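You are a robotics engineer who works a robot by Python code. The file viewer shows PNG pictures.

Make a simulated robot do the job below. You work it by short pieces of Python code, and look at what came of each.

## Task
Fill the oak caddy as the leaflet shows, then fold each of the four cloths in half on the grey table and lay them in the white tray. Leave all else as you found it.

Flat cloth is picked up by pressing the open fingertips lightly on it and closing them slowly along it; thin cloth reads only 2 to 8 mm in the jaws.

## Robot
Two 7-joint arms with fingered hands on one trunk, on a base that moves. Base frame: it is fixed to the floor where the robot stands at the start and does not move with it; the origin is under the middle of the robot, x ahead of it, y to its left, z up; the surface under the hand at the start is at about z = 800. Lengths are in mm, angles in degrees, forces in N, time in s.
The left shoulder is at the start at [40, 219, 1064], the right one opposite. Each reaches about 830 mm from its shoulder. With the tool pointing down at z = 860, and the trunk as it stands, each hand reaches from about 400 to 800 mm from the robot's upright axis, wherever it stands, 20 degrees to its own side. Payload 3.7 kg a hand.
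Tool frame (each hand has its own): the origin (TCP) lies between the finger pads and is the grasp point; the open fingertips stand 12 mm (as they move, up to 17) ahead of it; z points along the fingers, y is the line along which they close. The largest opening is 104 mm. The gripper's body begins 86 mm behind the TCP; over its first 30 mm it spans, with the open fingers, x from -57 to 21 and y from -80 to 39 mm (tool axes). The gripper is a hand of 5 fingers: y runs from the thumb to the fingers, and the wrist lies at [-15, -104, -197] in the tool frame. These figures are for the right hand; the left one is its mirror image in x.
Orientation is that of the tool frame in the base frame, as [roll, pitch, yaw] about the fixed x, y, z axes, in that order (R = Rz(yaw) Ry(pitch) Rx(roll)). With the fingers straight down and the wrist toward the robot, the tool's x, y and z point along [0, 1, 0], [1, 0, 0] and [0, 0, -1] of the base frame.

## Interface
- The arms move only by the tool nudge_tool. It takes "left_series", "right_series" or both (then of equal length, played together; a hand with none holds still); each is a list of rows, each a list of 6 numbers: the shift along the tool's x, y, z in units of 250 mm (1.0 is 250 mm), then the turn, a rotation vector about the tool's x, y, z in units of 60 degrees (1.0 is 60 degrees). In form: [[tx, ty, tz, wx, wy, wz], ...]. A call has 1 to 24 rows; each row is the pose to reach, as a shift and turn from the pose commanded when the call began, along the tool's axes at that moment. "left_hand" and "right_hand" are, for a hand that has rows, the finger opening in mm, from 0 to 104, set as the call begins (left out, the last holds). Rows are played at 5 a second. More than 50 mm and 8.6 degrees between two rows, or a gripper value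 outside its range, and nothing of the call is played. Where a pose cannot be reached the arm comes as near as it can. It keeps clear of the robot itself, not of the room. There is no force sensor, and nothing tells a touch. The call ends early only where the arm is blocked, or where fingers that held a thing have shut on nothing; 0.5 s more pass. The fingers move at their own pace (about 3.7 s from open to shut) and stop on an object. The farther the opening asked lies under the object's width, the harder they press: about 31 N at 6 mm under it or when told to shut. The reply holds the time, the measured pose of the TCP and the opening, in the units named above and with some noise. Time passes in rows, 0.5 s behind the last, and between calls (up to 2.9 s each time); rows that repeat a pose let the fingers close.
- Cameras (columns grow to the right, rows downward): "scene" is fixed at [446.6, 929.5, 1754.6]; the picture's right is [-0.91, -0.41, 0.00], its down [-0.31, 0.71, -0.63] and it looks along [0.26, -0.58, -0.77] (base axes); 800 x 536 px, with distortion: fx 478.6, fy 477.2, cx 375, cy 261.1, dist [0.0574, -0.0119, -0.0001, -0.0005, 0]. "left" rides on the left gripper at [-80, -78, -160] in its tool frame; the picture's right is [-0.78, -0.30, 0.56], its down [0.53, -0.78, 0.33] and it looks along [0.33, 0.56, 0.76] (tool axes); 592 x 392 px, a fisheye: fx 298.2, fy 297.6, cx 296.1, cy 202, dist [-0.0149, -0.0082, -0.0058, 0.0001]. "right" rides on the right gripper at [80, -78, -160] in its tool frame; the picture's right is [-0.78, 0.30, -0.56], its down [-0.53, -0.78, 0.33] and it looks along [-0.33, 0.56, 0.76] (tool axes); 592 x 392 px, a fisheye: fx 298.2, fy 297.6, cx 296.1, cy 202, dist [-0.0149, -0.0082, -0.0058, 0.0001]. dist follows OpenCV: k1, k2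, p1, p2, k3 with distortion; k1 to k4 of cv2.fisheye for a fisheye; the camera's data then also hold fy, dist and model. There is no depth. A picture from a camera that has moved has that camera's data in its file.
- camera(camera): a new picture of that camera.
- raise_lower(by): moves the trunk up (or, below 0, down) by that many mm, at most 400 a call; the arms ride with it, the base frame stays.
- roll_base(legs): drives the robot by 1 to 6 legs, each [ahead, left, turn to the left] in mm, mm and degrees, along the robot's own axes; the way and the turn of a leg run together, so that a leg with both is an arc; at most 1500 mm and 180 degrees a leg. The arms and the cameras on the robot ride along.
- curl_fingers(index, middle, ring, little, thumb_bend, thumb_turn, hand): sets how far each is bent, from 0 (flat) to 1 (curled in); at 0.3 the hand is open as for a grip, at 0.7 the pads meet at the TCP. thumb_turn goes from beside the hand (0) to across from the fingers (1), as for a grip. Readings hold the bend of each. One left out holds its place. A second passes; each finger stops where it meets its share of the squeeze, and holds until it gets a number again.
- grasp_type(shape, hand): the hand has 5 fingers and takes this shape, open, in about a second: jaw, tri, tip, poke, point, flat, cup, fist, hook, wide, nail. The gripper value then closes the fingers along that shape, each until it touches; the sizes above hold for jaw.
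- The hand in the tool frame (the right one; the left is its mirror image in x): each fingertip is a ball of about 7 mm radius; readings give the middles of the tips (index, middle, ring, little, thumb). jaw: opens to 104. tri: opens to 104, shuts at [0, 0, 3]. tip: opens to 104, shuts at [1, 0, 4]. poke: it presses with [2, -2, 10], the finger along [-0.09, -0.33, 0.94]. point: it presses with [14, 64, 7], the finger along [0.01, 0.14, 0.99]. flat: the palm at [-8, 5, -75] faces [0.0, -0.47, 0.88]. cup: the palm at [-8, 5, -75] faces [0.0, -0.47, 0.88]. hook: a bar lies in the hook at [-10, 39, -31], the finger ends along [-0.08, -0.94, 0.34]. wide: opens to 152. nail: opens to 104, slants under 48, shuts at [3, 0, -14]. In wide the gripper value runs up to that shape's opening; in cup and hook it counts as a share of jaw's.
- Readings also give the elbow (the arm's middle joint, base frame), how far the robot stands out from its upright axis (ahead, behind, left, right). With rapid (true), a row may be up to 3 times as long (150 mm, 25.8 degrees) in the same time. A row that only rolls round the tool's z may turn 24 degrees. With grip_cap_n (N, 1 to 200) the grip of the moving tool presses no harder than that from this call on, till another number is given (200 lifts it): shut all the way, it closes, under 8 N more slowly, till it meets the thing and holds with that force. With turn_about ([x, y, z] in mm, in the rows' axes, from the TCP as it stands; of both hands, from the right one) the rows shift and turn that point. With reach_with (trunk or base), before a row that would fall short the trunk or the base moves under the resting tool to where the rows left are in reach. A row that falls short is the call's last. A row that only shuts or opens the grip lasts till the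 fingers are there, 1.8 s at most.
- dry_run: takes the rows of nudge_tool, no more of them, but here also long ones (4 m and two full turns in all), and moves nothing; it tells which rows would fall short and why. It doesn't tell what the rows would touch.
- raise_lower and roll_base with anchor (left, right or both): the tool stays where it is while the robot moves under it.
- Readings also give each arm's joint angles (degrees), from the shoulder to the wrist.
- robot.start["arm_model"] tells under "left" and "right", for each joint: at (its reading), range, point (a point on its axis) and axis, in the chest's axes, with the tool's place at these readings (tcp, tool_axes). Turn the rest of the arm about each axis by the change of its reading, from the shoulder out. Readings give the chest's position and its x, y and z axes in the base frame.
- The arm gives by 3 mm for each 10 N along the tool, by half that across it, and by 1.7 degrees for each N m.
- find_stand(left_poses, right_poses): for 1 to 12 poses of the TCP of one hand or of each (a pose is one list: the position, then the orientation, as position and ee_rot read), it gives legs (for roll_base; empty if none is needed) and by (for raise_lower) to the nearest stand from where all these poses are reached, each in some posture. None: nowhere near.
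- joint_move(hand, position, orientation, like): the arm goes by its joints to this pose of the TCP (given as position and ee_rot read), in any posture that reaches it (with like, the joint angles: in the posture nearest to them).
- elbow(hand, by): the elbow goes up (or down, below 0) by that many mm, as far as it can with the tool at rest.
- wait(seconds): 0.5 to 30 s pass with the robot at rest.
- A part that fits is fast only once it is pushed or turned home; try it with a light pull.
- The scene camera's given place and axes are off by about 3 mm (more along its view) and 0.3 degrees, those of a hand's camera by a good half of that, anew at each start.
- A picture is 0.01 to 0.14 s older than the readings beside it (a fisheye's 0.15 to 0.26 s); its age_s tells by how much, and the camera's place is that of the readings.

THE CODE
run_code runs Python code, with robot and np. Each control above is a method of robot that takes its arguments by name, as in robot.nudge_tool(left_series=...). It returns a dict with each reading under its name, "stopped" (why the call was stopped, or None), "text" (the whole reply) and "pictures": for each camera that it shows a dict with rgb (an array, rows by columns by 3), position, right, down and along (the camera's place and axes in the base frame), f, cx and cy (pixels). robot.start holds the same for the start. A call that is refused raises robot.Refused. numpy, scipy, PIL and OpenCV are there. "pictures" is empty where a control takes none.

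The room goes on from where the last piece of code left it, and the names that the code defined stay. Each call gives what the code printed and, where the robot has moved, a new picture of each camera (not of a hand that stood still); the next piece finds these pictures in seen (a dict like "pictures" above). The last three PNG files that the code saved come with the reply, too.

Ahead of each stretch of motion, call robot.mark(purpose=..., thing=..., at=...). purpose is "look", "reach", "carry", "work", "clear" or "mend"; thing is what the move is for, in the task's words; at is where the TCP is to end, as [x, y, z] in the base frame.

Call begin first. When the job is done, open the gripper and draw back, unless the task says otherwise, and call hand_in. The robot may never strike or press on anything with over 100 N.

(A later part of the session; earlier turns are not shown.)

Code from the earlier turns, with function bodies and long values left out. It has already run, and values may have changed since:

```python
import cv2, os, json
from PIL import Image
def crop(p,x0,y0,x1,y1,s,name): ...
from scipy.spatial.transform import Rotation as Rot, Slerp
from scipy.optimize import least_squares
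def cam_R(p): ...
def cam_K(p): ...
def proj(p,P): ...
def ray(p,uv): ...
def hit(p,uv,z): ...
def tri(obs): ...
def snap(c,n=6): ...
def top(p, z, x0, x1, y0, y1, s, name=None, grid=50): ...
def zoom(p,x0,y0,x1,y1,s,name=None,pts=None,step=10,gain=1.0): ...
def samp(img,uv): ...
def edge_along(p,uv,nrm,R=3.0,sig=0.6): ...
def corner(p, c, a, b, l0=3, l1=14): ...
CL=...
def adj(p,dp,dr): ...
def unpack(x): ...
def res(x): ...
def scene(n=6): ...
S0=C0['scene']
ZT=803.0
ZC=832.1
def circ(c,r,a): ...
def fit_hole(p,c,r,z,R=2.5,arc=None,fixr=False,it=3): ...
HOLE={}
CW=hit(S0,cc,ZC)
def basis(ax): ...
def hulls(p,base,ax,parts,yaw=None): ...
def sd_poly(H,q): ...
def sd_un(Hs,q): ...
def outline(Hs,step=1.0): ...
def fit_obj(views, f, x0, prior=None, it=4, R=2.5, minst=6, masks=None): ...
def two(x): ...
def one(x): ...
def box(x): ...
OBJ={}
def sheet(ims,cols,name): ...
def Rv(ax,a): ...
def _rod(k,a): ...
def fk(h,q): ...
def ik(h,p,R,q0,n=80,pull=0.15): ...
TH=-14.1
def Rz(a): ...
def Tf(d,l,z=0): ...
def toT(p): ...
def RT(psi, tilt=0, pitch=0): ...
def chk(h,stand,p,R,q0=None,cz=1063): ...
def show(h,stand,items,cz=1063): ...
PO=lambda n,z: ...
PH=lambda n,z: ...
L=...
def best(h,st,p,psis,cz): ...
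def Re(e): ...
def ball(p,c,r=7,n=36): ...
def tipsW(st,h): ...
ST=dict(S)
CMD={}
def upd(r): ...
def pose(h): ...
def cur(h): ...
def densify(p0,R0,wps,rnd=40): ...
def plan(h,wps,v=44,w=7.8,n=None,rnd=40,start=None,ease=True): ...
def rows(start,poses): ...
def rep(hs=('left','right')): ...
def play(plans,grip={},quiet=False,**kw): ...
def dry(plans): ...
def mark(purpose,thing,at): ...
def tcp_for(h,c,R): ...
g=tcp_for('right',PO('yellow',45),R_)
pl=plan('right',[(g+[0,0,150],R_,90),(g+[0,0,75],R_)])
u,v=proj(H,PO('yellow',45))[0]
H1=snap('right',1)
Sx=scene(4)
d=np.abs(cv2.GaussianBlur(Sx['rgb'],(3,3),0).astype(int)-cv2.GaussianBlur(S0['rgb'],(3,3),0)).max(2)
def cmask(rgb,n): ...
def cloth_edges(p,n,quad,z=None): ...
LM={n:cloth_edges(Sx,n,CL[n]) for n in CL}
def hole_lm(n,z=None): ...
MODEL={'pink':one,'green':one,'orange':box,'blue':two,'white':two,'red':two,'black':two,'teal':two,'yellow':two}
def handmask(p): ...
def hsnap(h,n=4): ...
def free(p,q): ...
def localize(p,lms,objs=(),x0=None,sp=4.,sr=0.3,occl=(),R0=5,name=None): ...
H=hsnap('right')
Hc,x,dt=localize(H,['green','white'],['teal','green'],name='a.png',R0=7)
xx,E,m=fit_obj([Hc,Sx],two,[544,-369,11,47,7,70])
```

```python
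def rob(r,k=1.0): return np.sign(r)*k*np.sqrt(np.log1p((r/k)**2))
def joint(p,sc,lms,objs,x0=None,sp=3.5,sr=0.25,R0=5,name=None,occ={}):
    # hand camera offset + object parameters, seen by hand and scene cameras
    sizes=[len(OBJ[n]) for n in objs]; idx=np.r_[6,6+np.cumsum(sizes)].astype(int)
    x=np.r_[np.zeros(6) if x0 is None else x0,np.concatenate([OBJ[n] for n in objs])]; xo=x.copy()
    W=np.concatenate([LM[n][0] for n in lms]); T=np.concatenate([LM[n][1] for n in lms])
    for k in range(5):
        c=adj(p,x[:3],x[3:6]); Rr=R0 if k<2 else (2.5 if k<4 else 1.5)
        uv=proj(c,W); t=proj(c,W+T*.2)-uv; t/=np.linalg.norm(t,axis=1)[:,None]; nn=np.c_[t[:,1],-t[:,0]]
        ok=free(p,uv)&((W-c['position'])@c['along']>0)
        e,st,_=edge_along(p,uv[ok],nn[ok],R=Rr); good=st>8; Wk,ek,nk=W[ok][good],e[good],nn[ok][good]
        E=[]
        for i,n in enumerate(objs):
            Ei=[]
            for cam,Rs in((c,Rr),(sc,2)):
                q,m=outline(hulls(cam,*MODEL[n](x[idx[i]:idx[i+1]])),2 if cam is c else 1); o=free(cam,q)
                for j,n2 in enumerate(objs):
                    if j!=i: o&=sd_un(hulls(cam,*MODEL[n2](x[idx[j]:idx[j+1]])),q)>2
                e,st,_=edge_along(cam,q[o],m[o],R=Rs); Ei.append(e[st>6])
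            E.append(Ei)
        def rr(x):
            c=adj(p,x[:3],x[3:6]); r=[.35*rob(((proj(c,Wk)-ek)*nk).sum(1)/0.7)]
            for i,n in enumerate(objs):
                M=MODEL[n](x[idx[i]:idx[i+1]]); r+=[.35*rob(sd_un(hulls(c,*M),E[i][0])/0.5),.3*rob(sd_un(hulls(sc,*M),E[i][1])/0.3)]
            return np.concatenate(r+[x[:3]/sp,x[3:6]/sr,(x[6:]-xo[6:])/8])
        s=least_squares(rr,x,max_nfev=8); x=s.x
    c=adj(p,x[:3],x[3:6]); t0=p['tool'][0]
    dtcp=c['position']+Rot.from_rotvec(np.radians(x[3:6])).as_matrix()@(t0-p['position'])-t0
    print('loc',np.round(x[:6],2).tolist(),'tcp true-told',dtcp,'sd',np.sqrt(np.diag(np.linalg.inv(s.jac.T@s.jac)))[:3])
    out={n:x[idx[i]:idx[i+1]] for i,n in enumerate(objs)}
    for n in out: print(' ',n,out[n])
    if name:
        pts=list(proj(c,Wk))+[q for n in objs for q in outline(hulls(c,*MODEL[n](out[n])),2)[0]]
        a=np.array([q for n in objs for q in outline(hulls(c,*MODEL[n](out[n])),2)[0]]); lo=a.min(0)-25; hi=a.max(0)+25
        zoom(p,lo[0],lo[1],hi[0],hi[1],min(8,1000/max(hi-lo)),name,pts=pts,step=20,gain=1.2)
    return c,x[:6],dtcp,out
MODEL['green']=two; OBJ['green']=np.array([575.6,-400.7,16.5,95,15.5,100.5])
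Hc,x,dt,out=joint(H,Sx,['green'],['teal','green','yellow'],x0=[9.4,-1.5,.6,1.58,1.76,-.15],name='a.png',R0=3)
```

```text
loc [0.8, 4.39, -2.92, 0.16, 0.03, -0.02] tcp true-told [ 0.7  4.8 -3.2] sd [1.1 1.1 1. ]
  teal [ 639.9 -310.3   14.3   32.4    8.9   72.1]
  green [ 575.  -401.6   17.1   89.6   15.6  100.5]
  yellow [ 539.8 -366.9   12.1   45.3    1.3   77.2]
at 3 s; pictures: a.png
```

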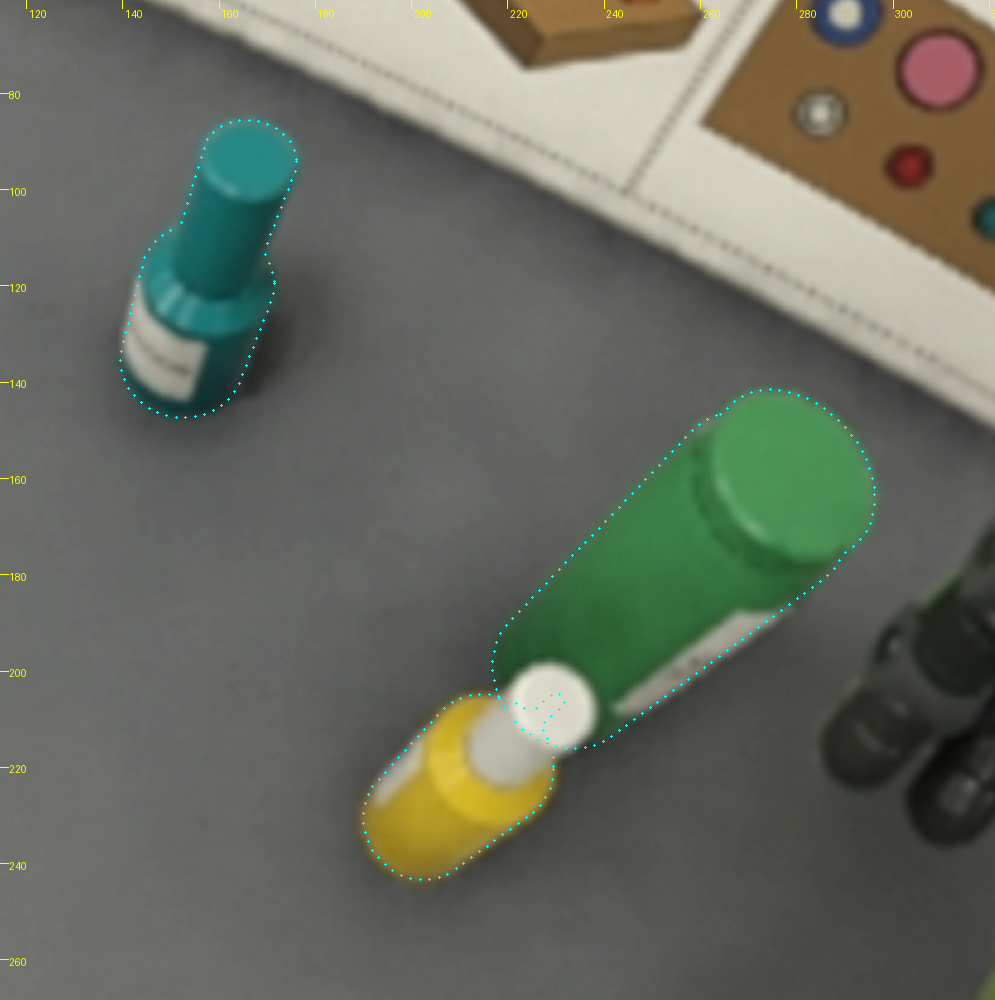

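```python
OBJ['teal']=out['teal']; OBJ['green']=out['green']; OBJ['yellow']=np.array([539.8,-366.9,12,45.5,7,78.])
DT={'right':dt.copy(),'left':np.array([-1,-3,5.])}; LX={'right':x.copy(),'left':np.zeros(6)}
R_=RT(0); g=tcp_for('right',PO('green',86),R_)-DT['right']
mark('reach','green sticks tube',g)
p0=cur('right')[0]; hv=g+[0,0,42]
r=play({'right':plan('right',[((p0*.6+hv*.4)*[1,1,0]+[0,0,hv[2]+3],RT(-9),30),(hv,R_)],v=30)},{'right':54})
Ha=hsnap('right',2); H=hsnap('right'); Sx=scene(4)
Hc,x,dt,out=joint(H,Sx,['green'],['teal','green'],x0=LX['right'],name='a.png',R0=3)
```

```text
t 4.9 rows 5
right T [ 654.9 -253.   934.5] W [ 573.5 -404.9  934.5] psi 0.0 lean 0.1 grip 52.8 q [101, 64, -92, 88, 71, -69, 41]
loc [0.63, 3.84, -1.52, 0.14, 0.04, 0.09] tcp true-told [ 0.6  4.3 -1.8] sd [1.1 1.4 1.3]
  teal [ 639.9 -310.7   14.6   32.4    8.9   71.7]
  green [ 574.8 -403.    17.6   85.4   15.6  100.4]
at 5 s; pictures: scene, right, a.png
```

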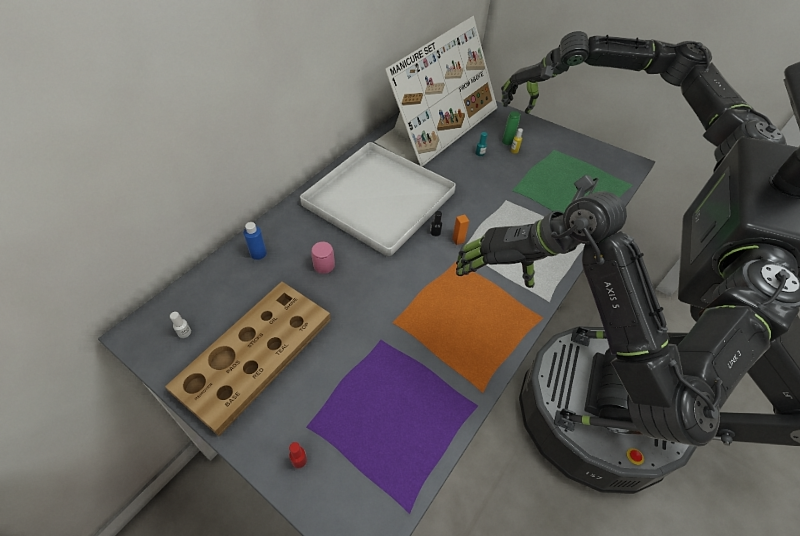

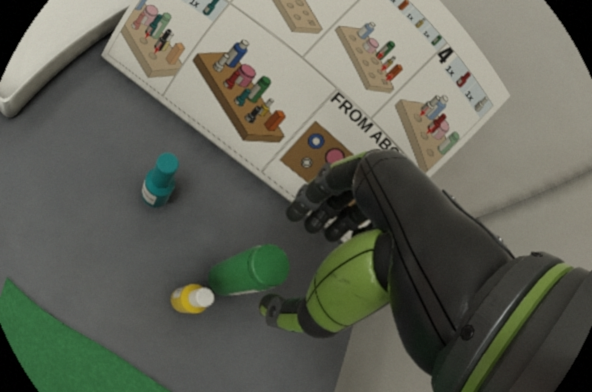

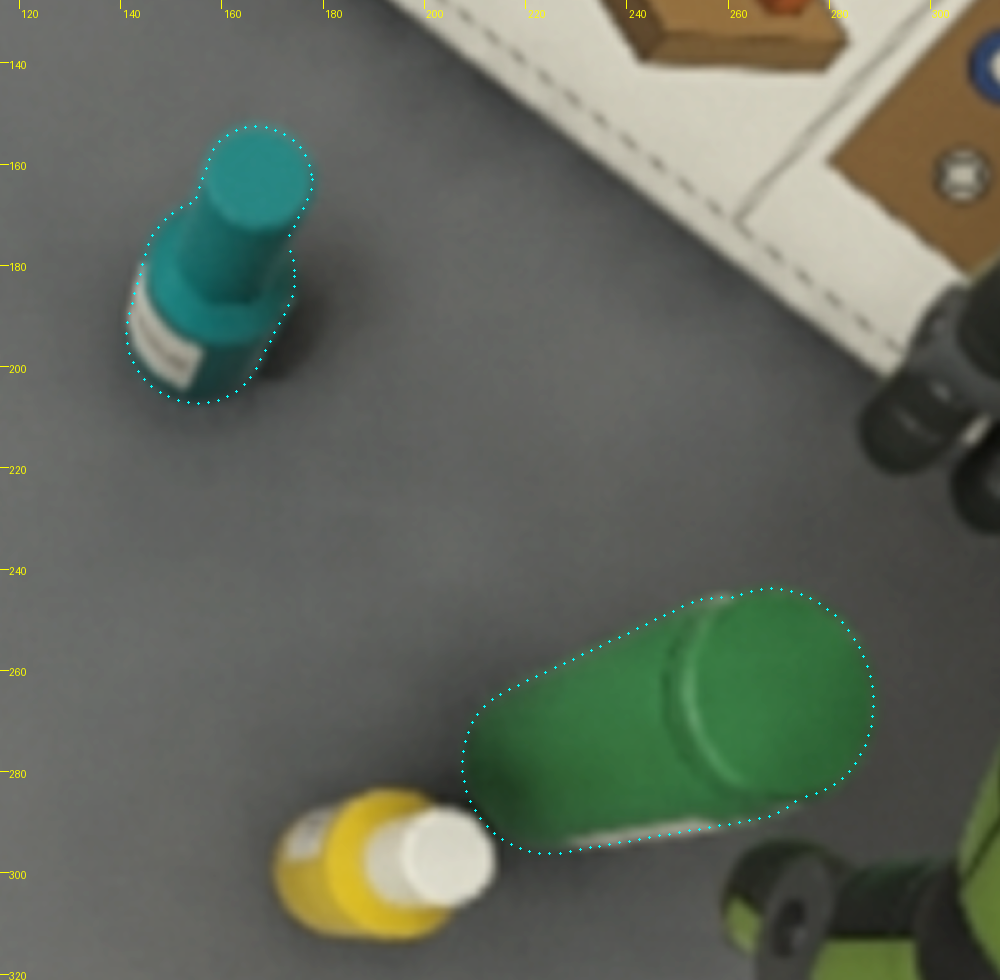

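```python
g=tcp_for('right',[574.2,-406.9,ZT+84+2.5],R_)
mark('reach','green sticks tube',g)
play({'right':plan('right',[(g,R_)],v=22)},quiet=True)
def hold(h,n): return [cur(h)]*n
r=play({'right':hold('right',4)},{'right':20},grip_cap_n=12)
print(ST['right_fingertips'],ST['right_bend'])
H=hsnap('right'); Sx=scene(4)
zoom(H,170,170,370,340,5,'a.png',gain=1.3); zoom(Sx,470,60,580,170,8,'b.png',gain=1.4)
```

```text
t 7.7 rows 4
right T [ 655.3 -253.5  889.4] W [ 573.8 -405.5  889.4] psi 0.0 lean 0.1 grip 28.2 q [96, 65, -93, 89, 68, -64, 44]
[[6.1, 20.6, 4.2], [-10.8, 19.7, 4.6], [-26.8, 14.7, 0.5], [-42.6, 16.8, -12.2], [0.0, -23.3, 2.7]] [0.59, 0.6, 0.64, 0.64, 0.57, 1.0]
at 8 s; pictures: scene, right, a.png, b.png
```

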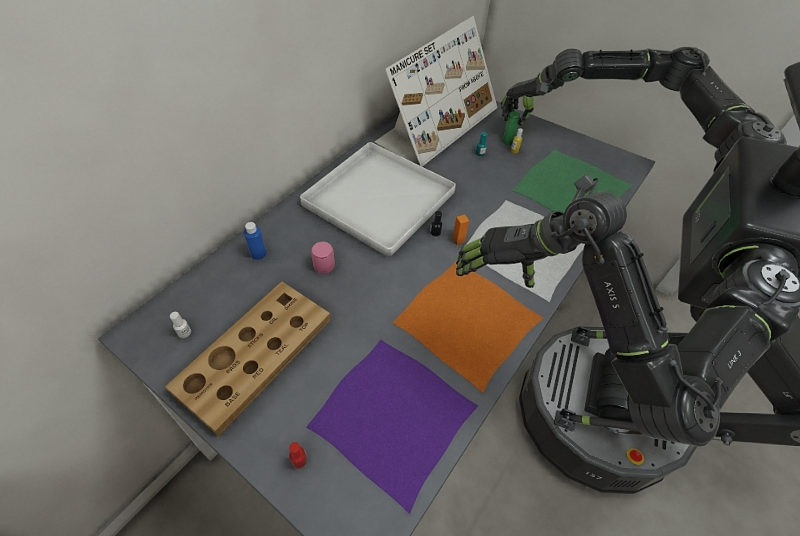

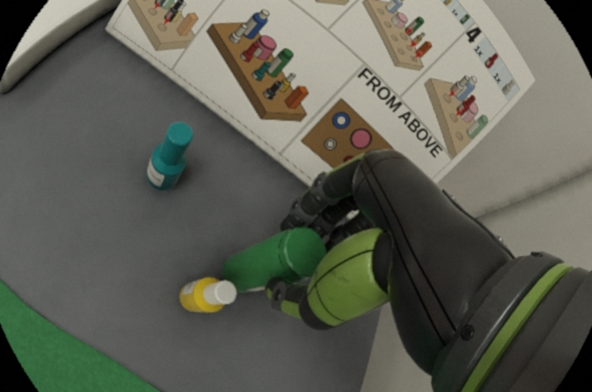

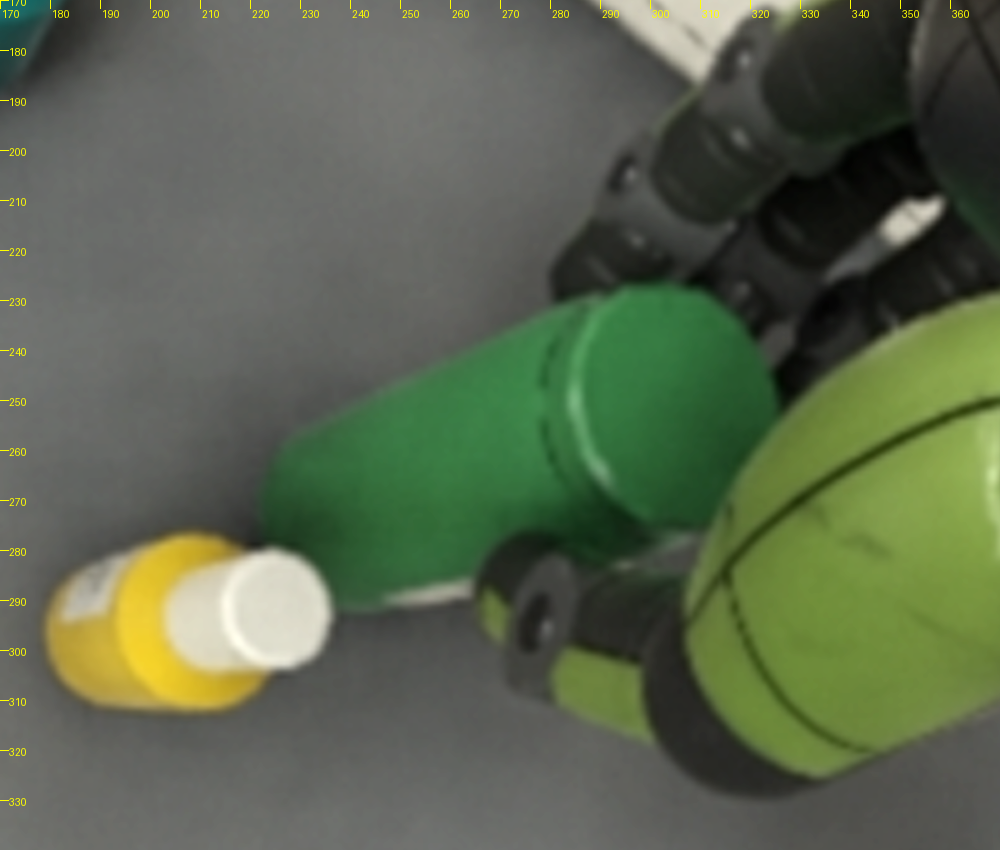

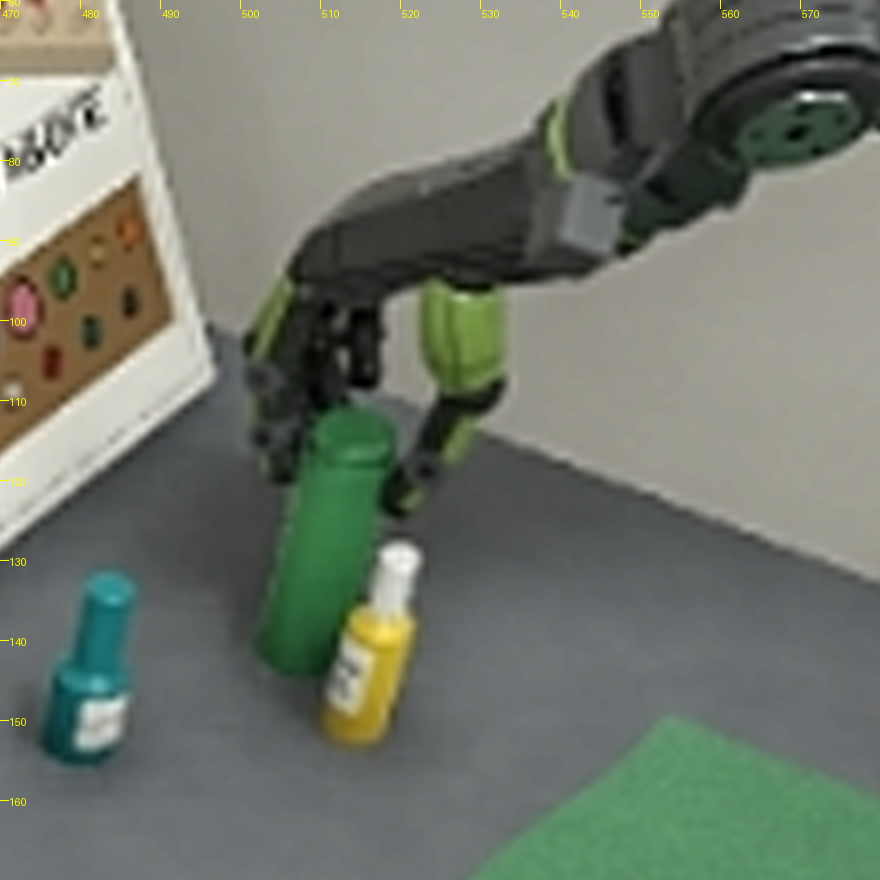

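```python
OBJ_g=dict(pose=pose('right'),H=H,Sx=Sx)
L2=L+[('yellowH',PH('yellow',70),[-25])]
for st in [(130,440,-28),(130,410,-27),(130,400,-30)]:
    print(st,[(n,)+best('left',st,p,ps,1163)[:2] for n,p,ps in L2])
for st in [(130,520,20),(130,440,30),(130,480,25)]:
    print(st); show('right',st,[('greenH',PH('green',92),10),('greenH',PH('green',92),25),('tealH',PH('teal',70),-20)],1163)
```

```text
(130, 440, -28) [('pinkH', 49, 30), ('blue', 38, 10), ('blueH', 48, 50), ('orange', 31, -33), ('orangeH', 38, 1), ('red', 9, 30), ('white', 40, 35), ('whiteH', 41, 60), ('black', 46, -50), ('blackH', 18, 50), ('yellowH', 48, -25)]
(130, 410, -27) [('pinkH', 51, 30), ('blue', 37, 10), ('blueH', 50, 50), ('orange', 30, -33), ('orangeH', 40, 1), ('red', 11, 45), ('white', 33, 35), ('whiteH', 45, 60), ('black', 41, -50), ('blackH', 22, 50), ('yellowH', 51, -25)]
(130, 400, -30) [('pinkH', 46, 30), ('blue', 42, 10), ('blueH', 45, 50), ('orange', 29, -33), ('orangeH', 38, 1), ('red', 8, 45), ('white', 35, 35), ('whiteH', 40, 60), ('black', 37, -50), ('blackH', 25, 50), ('yellowH', 49, -25)]
(130, 520, 20)
  greenH     10 err 0 0 mg 19 [ 82.  -3. -89.  42.  50. -66.  64.] elb [ 523.  468. 1119.]
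  greenH     25 err 0 0 mg 24 [ 81.   2. -87.  46.  55. -59.  48.] elb [ 533.  443. 1116.]
  tealH      -20 err 0 0 mg 16 [ 82.  -6. -96.  51.  51. -87. 102.] elb [ 516.  480. 1118.]
(130, 440, 30)
  greenH     10 err 0 0 mg 15 [ 82.  -7. -87.  26.  51. -64.  62.] elb [ 513.  474. 1122.]
  greenH     25 err 0 0 mg 22 [ 82.   0. -86.  35.  55. -59.  49.] elb [ 536.  442. 1118.]
  tealH      -20 err 0 0 mg 12 [ 81. -10. -94.  35.  50. -86.  99.] elb [ 502.  484. 1114.]
(130, 480, 25)
  greenH     10 err 0 0 mg 18 [ 82.  -4. -88.  35.  51. -65.  64.] elb [ 522.  468. 1120.]
  greenH     25 err 0 0 mg 23 [ 81.   1. -87.  42.  55. -59.  49.] elb [ 537.  441. 1117.]
  tealH      -20 err 0 0 mg 15 [ 82.  -7. -95.  44.  51. -87. 101.] elb [ 513.  481. 1117.]
at 8 s; pictures: none, as the robot has not moved
```

```python
def stand():
    x,y,a=ST['robot x, y, heading']; t=toT([x,y,0]); return np.array([t[0],t[1],a-TH])
def leg(s0,s1):
    D=(Rz(-s0[2])@np.array([s1[0]-s0[0],s1[1]-s0[1],0])); th=s1[2]-s0[2]; k=np.sinc(th/360)
    v=Rz(-th/2)@D/k; return [float(v[0]),float(v[1]),float(th)]
def ride(h,s0,s1):
    p=toT(pose(h)[0]); q=Rz(s1[2]-s0[2])@(p-[s0[0],s0[1],0])+[s1[0],s1[1],0]; return Tf(*q)
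def drive(*sts):
    s=[stand()]+[np.array(x,float) for x in sts]
    r=upd(robot.roll_base(legs=[leg(a,b) for a,b in zip(s,s[1:])])); CMD.clear()
    print('t',ST['clock'],'stopped',r['stopped'],'stand',stand(),'chest',ST['chest position']); rep(); return r
A_=(130,430,-28)
mark('carry','green sticks tube',pose('right')[0]+[0,0,100])
r=upd(robot.raise_lower(by=100)); CMD.clear(); print(r['stopped']); rep()
print(ST['right_grip_width'], leg(stand(),A_), toT(ride('right',stand(),A_)), toT(ride('left',stand(),A_)))
H=hsnap('right',2); zoom(H,170,170,370,340,4,'a.png',gain=1.3)
```

```text
None
left T [ 361.5  458.2 1165. ] W [ 462.2  356.3 1165. ] psi 14.1 lean 0.7 grip 103.8 q [93, 69, -54, 105, 80, -97, 32]
right T [ 655.2 -253.4  988.6] W [ 573.7 -405.4  988.6] psi 0.0 lean 0.1 grip 28.2 q [95, 65, -93, 89, 67, -63, 44]
28.2 [78.01849847168288, 451.912383877046, -42.0] [ 446.5 -197.   988.6] [ 704.4  528.4 1165. ]
at 9 s; pictures: scene, right, left, a.png
```

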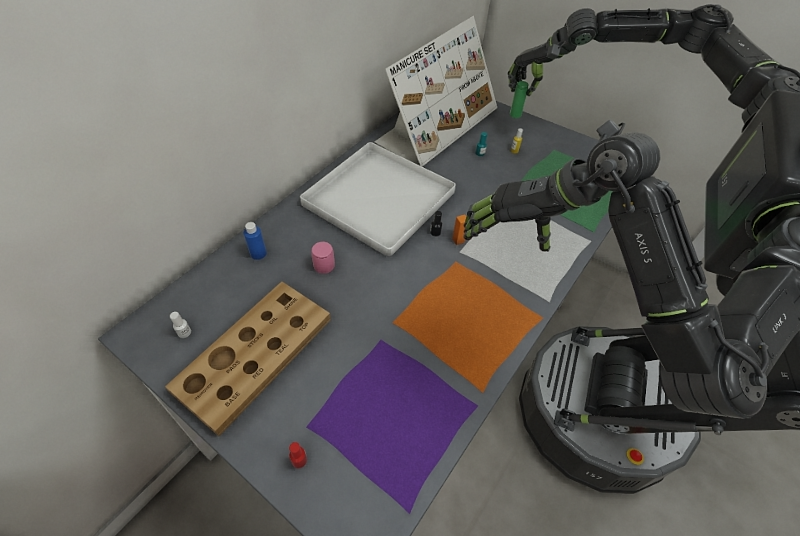

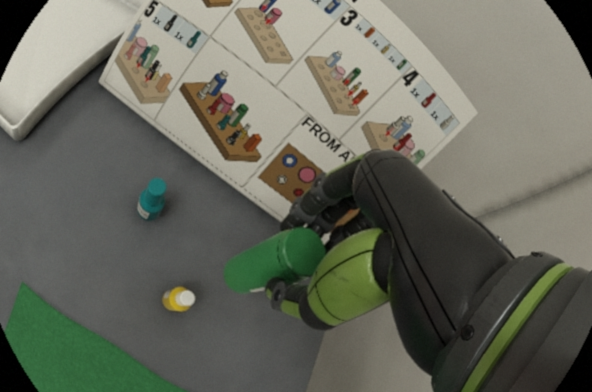

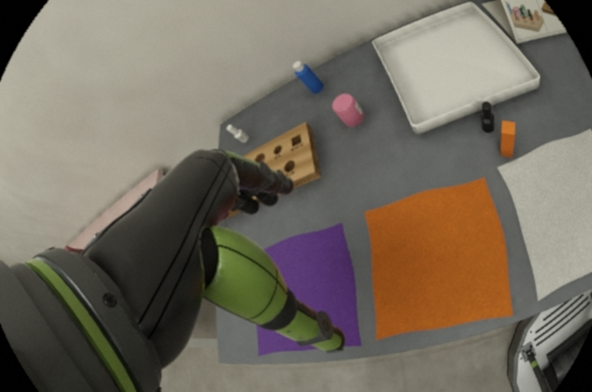

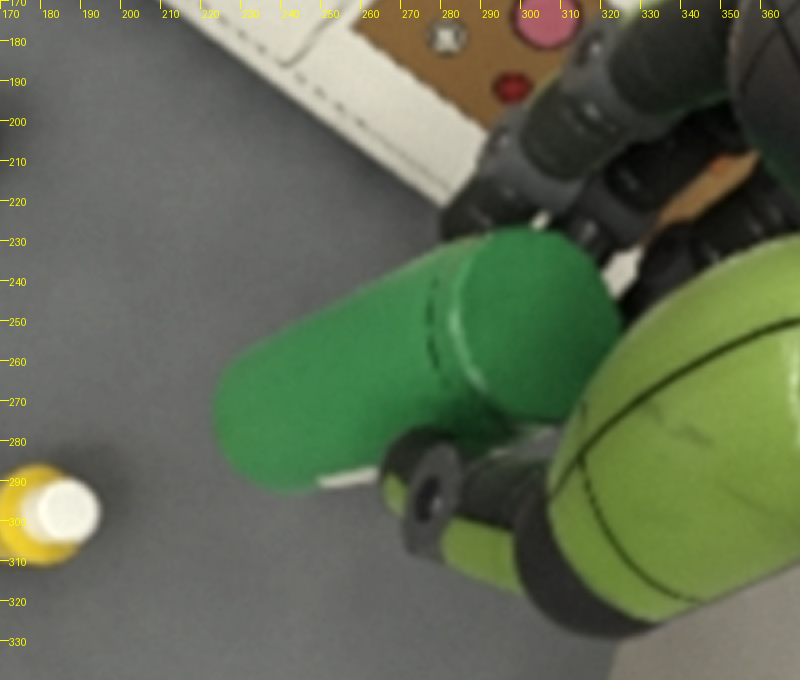

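```python
S1=scene(8); HL1=hsnap('left',4); HRg=hsnap('right',6)
for n in CL: LM[n]=cloth_edges(S1,n,CL[n]); print(n,len(LM[n][0]))
mark('reach','pink pads jar',ride('left',stand(),A_))
r=drive(A_); print(r['text'])
```

```text
purple 361
orange 292
white 178
green 43
t 12.8 stopped None stand [133.  434.8 -28.9] chest [237.1, 391.7, 1166.6]
left T [ 709.3  527.9 1165.3] W [ 816.5  339.2 1165.3] psi -28.9 lean 0.7 grip 103.8 q [93, 69, -54, 105, 80, -97, 32]
right T [ 439.9 -193.   989.7] W [ 379.6 -294.3  989.7] psi -42.9 lean 0.1 grip 28.2 q [95, 65, -93, 89, 67, -63, 44]
clock: 12.8
left_position: [816.5, 339.2, 1165.3]
left_ee_rot: [-179.3, -0.2, 47.0]
left_grip_width: 103.8
left_shape: jaw
left_bend: [0.3, 0.3, 0.3, 0.3, 0.3, 0.97]
left_fingertips: [[-5.8, 58.3, 3.3], [10.7, 59.4, 3.7], [28.1, 60.6, -0.1], [43.2, 57.3, -18.4], [0.4, -58.9, 2.4]]
left_joint angles: [93.1, 68.6, -54.2, 104.9, 79.8, -97.2, 31.8]
left_elbow: [706.0, 649.0, 1186.0]
right_position: [379.6, -294.3, 989.7]
right_ee_rot: [-179.9, -0.1, 33.0]
right_grip_width: 28.2
right_shape: jaw
right_bend: [0.59, 0.6, 0.64, 0.64, 0.57, 1.0]
right_fingertips: [[6.1, 20.6, 4.2], [-10.8, 19.7, 4.6], [-26.8, 14.7, 0.5], [-42.6, 16.8, -12.2], [0.0, -23.3, 2.7]]
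right_joint angles: [94.9, 64.9, -92.8, 89.4, 67.3, -63.3, 44.3]
right_elbow: [35.9, -102.0, 1179.2]
trunk travel left (down, up): [-404.0, 67.0]
robot x, y, heading: [234.9, 389.3, -43.0]
stands out: [630.0, 340.0, 580.0, 560.0]
chest position: [237.1, 391.7, 1166.6]
chest axes: [[0.732, -0.6813, -0.0021], [0.6813, 0.732, -0.0005], [0.0019, -0.001, 1.0]]
at 13 s; pictures: scene, right, left
```

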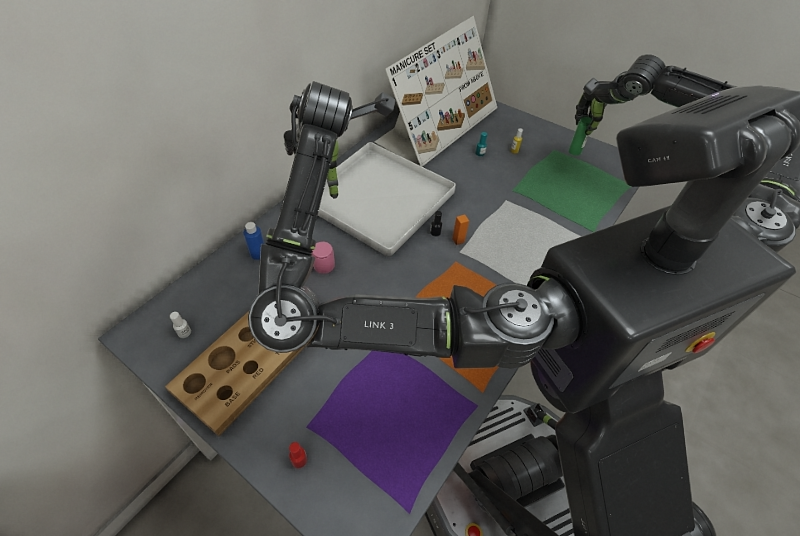

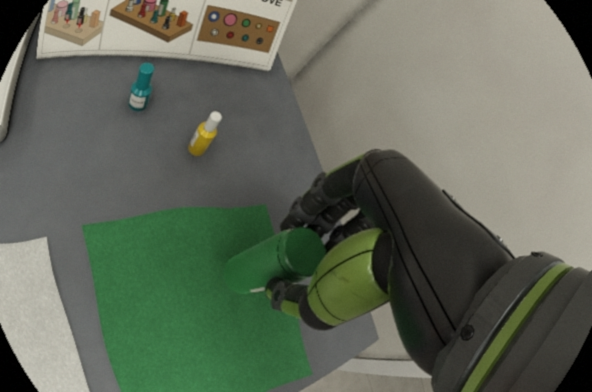

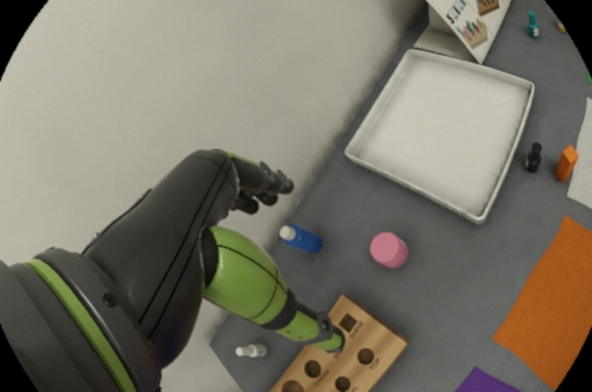

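```python
def cad_lm():
    W=[];T=[]
    for i in range(4):
        a,b=CW[i],CW[(i+1)%4]; L=np.linalg.norm(b-a)
        for s in np.arange(10,L-8,12): W.append(a+(b-a)*s/L); T.append((b-a)/L)
    return np.array(W),np.array(T)
LM['caddy']=cad_lm()
def localize(p,lms,objs=(),x0=None,sp=4.,sr=0.3,occl=(),R0=5,name=None,xp=None,box=None,quiet=False):
    x=np.zeros(6) if x0 is None else np.array(x0,float); xp=np.zeros(6) if xp is None else np.array(xp,float)
    W=np.concatenate([LM[n][0] for n in lms]) if lms else np.zeros((0,3)); T=np.concatenate([LM[n][1] for n in lms]) if lms else np.zeros((0,3))
    wt=np.concatenate([np.full(len(LM[n][0]),.5 if n[:2]=='h_' else (.3 if n=='caddy' else .17)) for n in lms]) if lms else np.zeros(0)
    for k in range(6):
        c=adj(p,x[:3],x[3:]); Rr=R0 if k<3 else (2.5 if k<5 else 1.5)
        uv=proj(c,W); t=proj(c,W+T*.2)-uv; t/=np.linalg.norm(t,axis=1)[:,None]; nn=np.c_[t[:,1],-t[:,0]]
        ok=free(p,uv)&((W-c['position'])@c['along']>0)
        for o in occl: ok&=sd_un(hulls(c,*(o(c) if callable(o) else o)),uv)>3
        e,st,_=edge_along(p,uv[ok],nn[ok],R=Rr); good=st>8; Wk,ek,nk,wk=W[ok][good],e[good],nn[ok][good],wt[ok][good]
        E=[]
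        for n in objs:
            q,m=outline(hulls(c,*MODEL[n](OBJ[n])),2); o=free(p,q); e,st,_=edge_along(p,q[o],m[o],R=Rr); E.append(e[st>6])
        kk=4 if k<2 else 1
        def rr(x):
            c=adj(p,x[:3],x[3:]); r=[wk*rob(((proj(c,Wk)-ek)*nk).sum(1)/0.5,kk)] if len(Wk) else []
            for n,e in zip(objs,E): r.append(0.25*rob(sd_un(hulls(c,*MODEL[n](OBJ[n])),e)/0.6,kk))
            return np.concatenate(r+[(x[:3]-xp[:3])/sp,(x[3:]-xp[3:])/sr])
        s=least_squares(rr,x,max_nfev=15); x=s.x
    c=adj(p,x[:3],x[3:]); t0=p['tool'][0]
    dtcp=c['position']+Rot.from_rotvec(np.radians(x[3:])).as_matrix()@(t0-p['position'])-t0
    if not quiet: print('loc',np.round(x,2).tolist(),'n',len(Wk),'med %.2f px'%(np.median(abs(((proj(c,Wk)-ek)*nk).sum(1))) if len(Wk) else 0),'tcp true-told',dtcp)
    if name:
        pts=list(proj(c,Wk))+[q for n in objs for q in outline(hulls(c,*MODEL[n](OBJ[n])),2)[0]]
        zoom(p,0,0,592,392,2.4,name,pts=pts,step=50,gain=1.15)
    return c,x,dtcp
HOLES=['h_'+n for n in HOLE]
c,x,dt=localize(HL1,['orange','white','purple','caddy']+HOLES,['pink','blue','white','black'],x0=[-2,-2,5,-.3,-.3,.3])
H=hsnap('left')
c,x,dt=localize(H,['orange','white','purple','caddy']+HOLES,['pink','blue','white','black'],x0=[-2,-2,5,-.3,-.3,.3],name='a.png',R0=7)
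HR=hsnap('right'); c2,x2,dt2=localize(HR,['green','white'],['teal','yellow'],x0=LX['right'],R0=7)
```

```text
loc [-1.14, -3.03, 6.19, -0.17, -0.25, 0.29] n 746 med 0.11 px tcp true-told [-0.8 -3.1  6.3]
loc [-3.65, -0.12, 5.27, -0.17, 0.13, 0.31] n 377 med 0.14 px tcp true-told [-4.1 -0.   5. ]
loc [-5.09, 5.58, 1.42, 0.17, 0.16, -0.04] n 14 med 0.45 px tcp true-told [-5.6  6.1  1.2]
at 13 s; pictures: a.png
```

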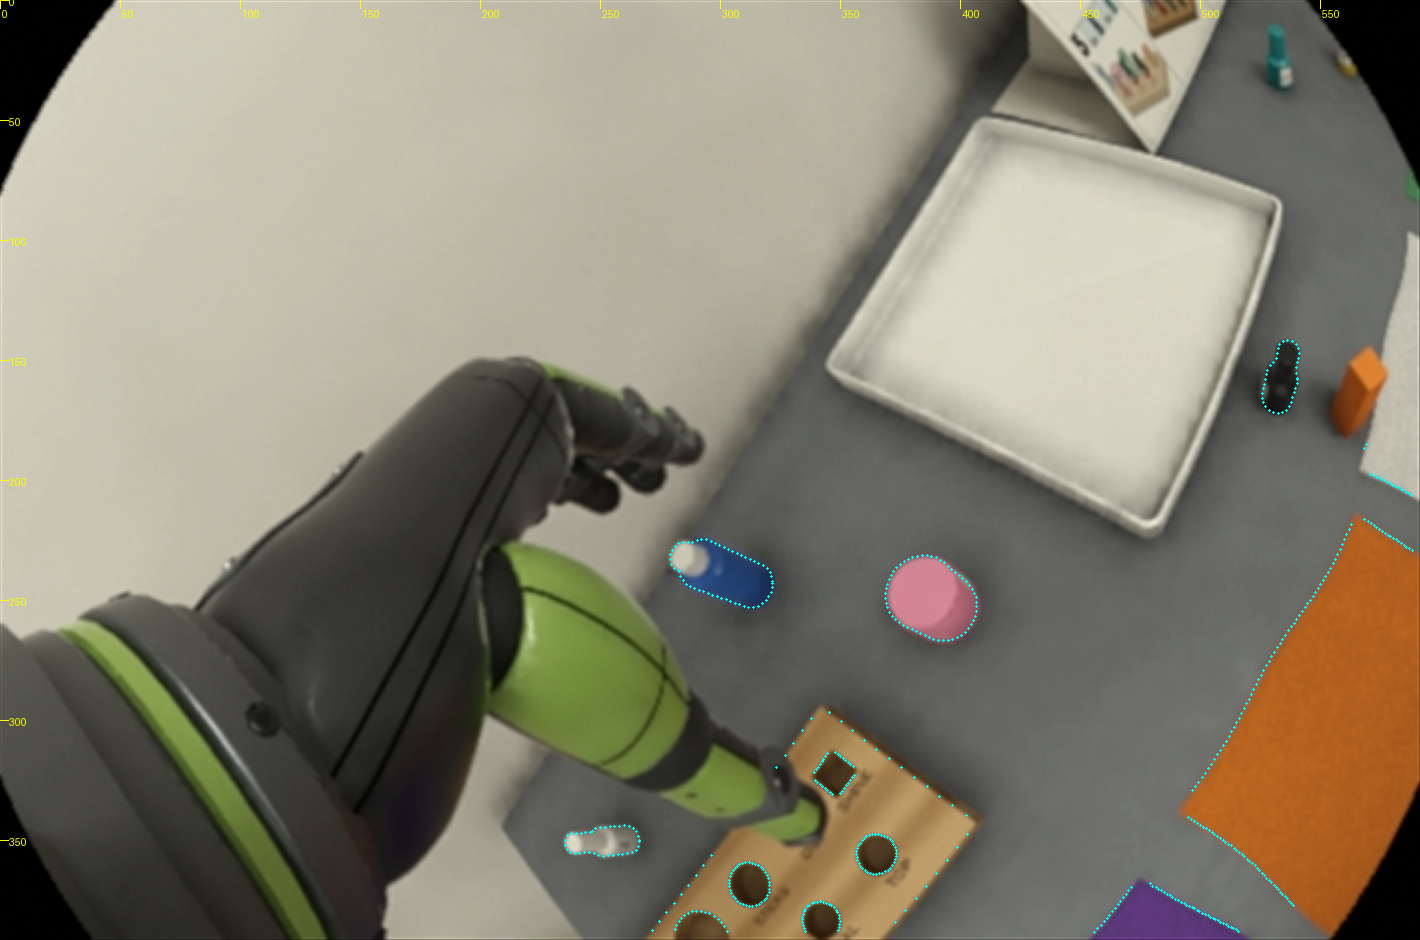

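```python
DT['left']=dt.copy(); LX['left']=x.copy(); HA0=H; HA0c=c
R_=RT(-10); g=tcp_for('left',PO('pink',51),R_)-DT['left']
mark('reach','pink pads jar',g)
play({'left':plan('left',[(g+[0,0,130],R_,70),(g+[0,0,42],R_)])},{'left':74})
Ha=hsnap('left',1); Sx=scene(3); H=hsnap('left')
c,x,dt=localize(H,['caddy']+HOLES,['pink','blue','white'],x0=LX['left'],name='a.png',R0=6)
xx,E,m=fit_obj([c],one,OBJ['pink'],masks=[lambda q:free(H,q)]); print(OBJ['pink'],xx,m)
```

```text
t 15.6 rows 8
left T [781.5 491.4 892.4] W [877.7 286.2 892.4] psi -10.0 lean 0.2 grip 72.3 q [64, 63, -70, 100, 46, -68, 61]
loc [0.06, -0.6, 4.96, -0.36, 0.06, 0.59] n 87 med 0.13 px tcp true-told [-0.5 -0.5  4.6]
[875.7 287.5  25.9  62.6] [876.4 288.6  26.9  57.4] 0.26177602787364956
at 16 s; pictures: scene, left, a.png
```

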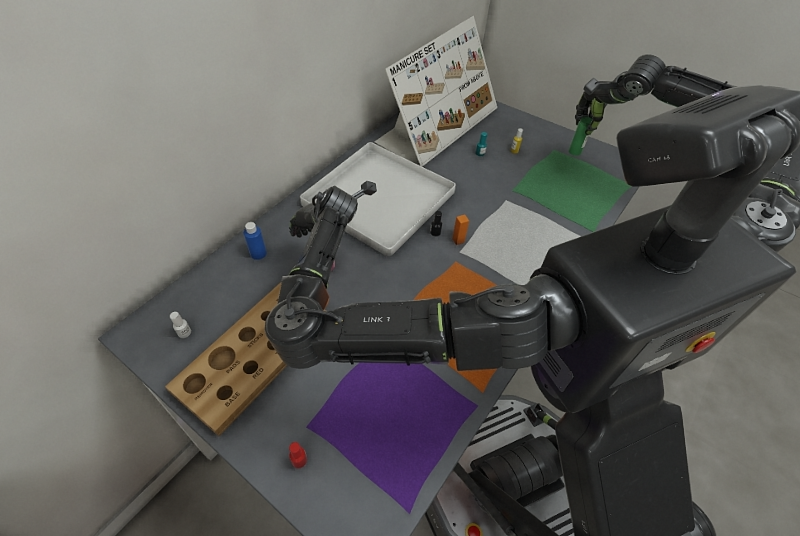

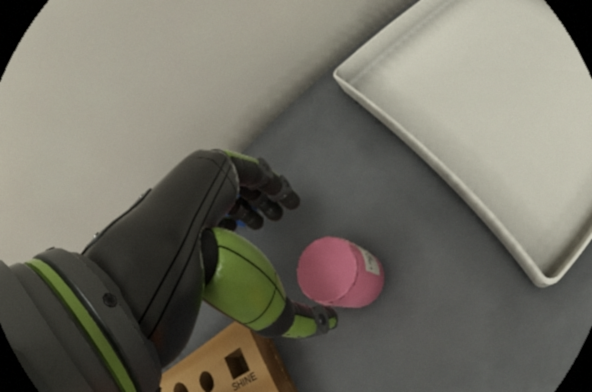

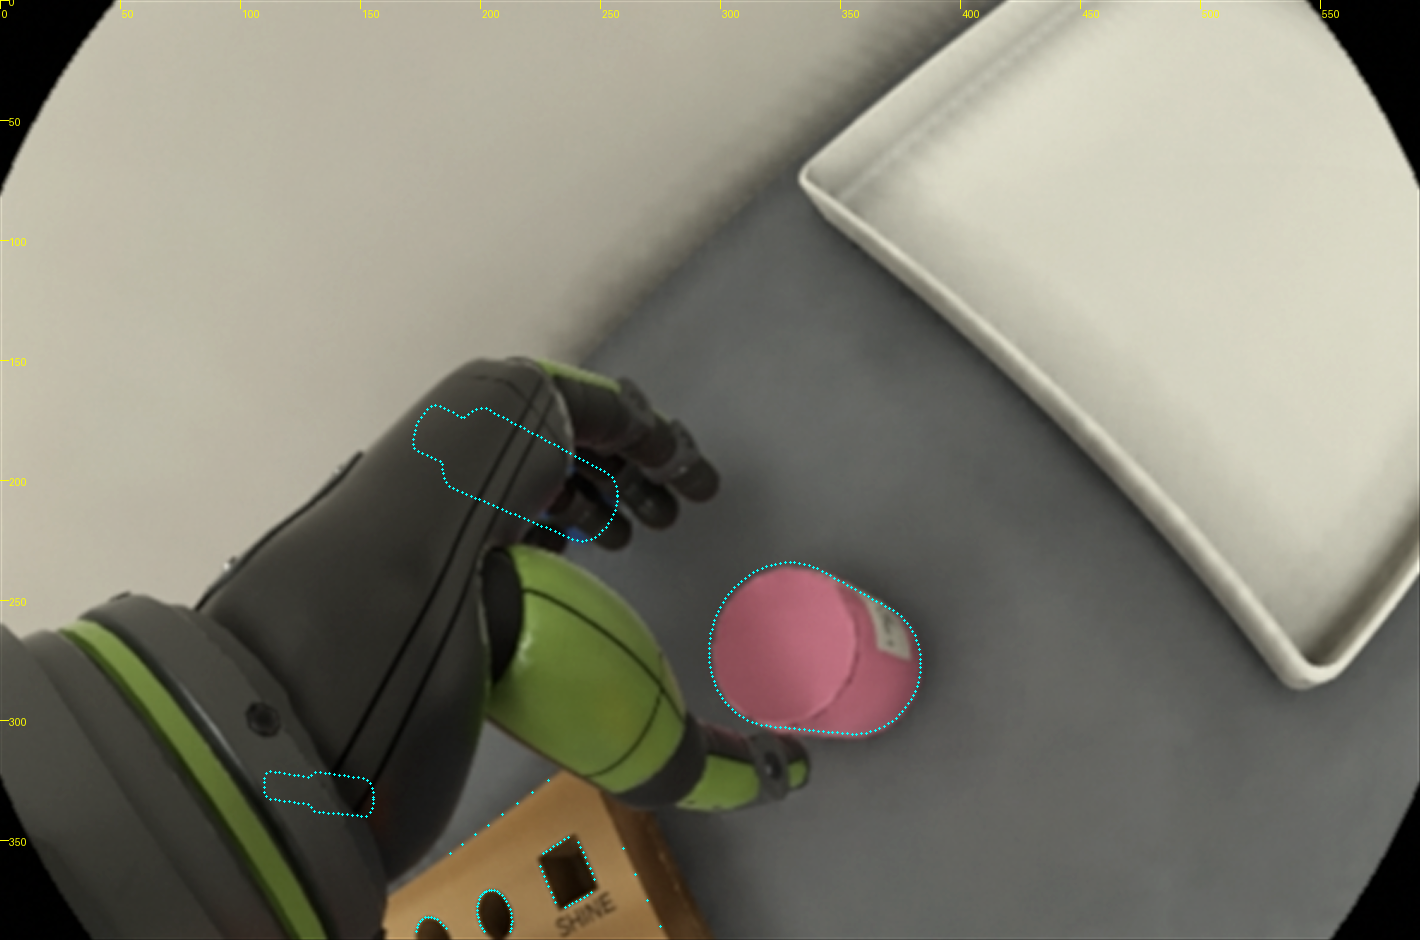

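```python
MODEL['pink']=two
xx,E,m=fit_obj([c,HA0c,S1],two,[876.4,288.6,26.9,53,25,63],masks=[lambda q:free(H,q),None,None]); print(xx,m); OBJ['pink']=xx
def refit_xy(c,n,R=3.5):
    f=lambda x:MODEL[n](np.r_[x[:2],OBJ[n][2:]])
    xy,E,m=fit_obj([c],f,OBJ[n][:2],masks=[lambda q:free(c,q)],R=R); print(n,'xy',xy,'was',OBJ[n][:2],'med %.2f'%m,len(E[0])); return xy
xy=refit_xy(c,'pink')
DT['left']=dt.copy(); LX['left']=x.copy()
def grasp(h,n,xy,z,R_,dt,close,thing,cap=12,k=4):
    g=tcp_for(h,np.r_[xy,ZT+z],R_)-dt; mark('reach',thing,g)
    p0=cur(h)[0]; wp=[(g,R_)]
    if np.linalg.norm((g-p0)[:2])>4: wp=[(np.r_[g[:2],p0[2]-8],R_,6)]+wp
    play({h:plan(h,wp,v=22)},quiet=True)
    play({h:hold(h,k)},{h:close},grip_cap_n=cap); print(ST[h+'_fingertips'])
    GZ[n]=z
GZ={'green':84}
assert np.linalg.norm(xy-[876.4,288.6])<2
grasp('left','pink',xy,47.5,R_,dt,41,'pink pads jar')
H=hsnap('left'); zoom(H,220,170,420,340,5,'a.png',gain=1.3)
```

```text
[875.  287.8  26.5  54.1  24.8  63.3] 0.2601643242199341
pink xy [875.  287.9] was [875.  287.8] med 0.28 257
t 18.6 rows 4
left T [777.  490.6 847.2] W [873.1 286.5 847.2] psi -10.1 lean 0.2 grip 45.0 q [59, 62, -71, 98, 41, -64, 64]
[[-6.1, 30.5, 3.5], [10.8, 31.0, 3.8], [26.4, 23.6, -0.9], [42.1, 27.2, -11.8], [-1.2, -28.7, 3.3]]
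at 19 s; pictures: scene, left, a.png
```

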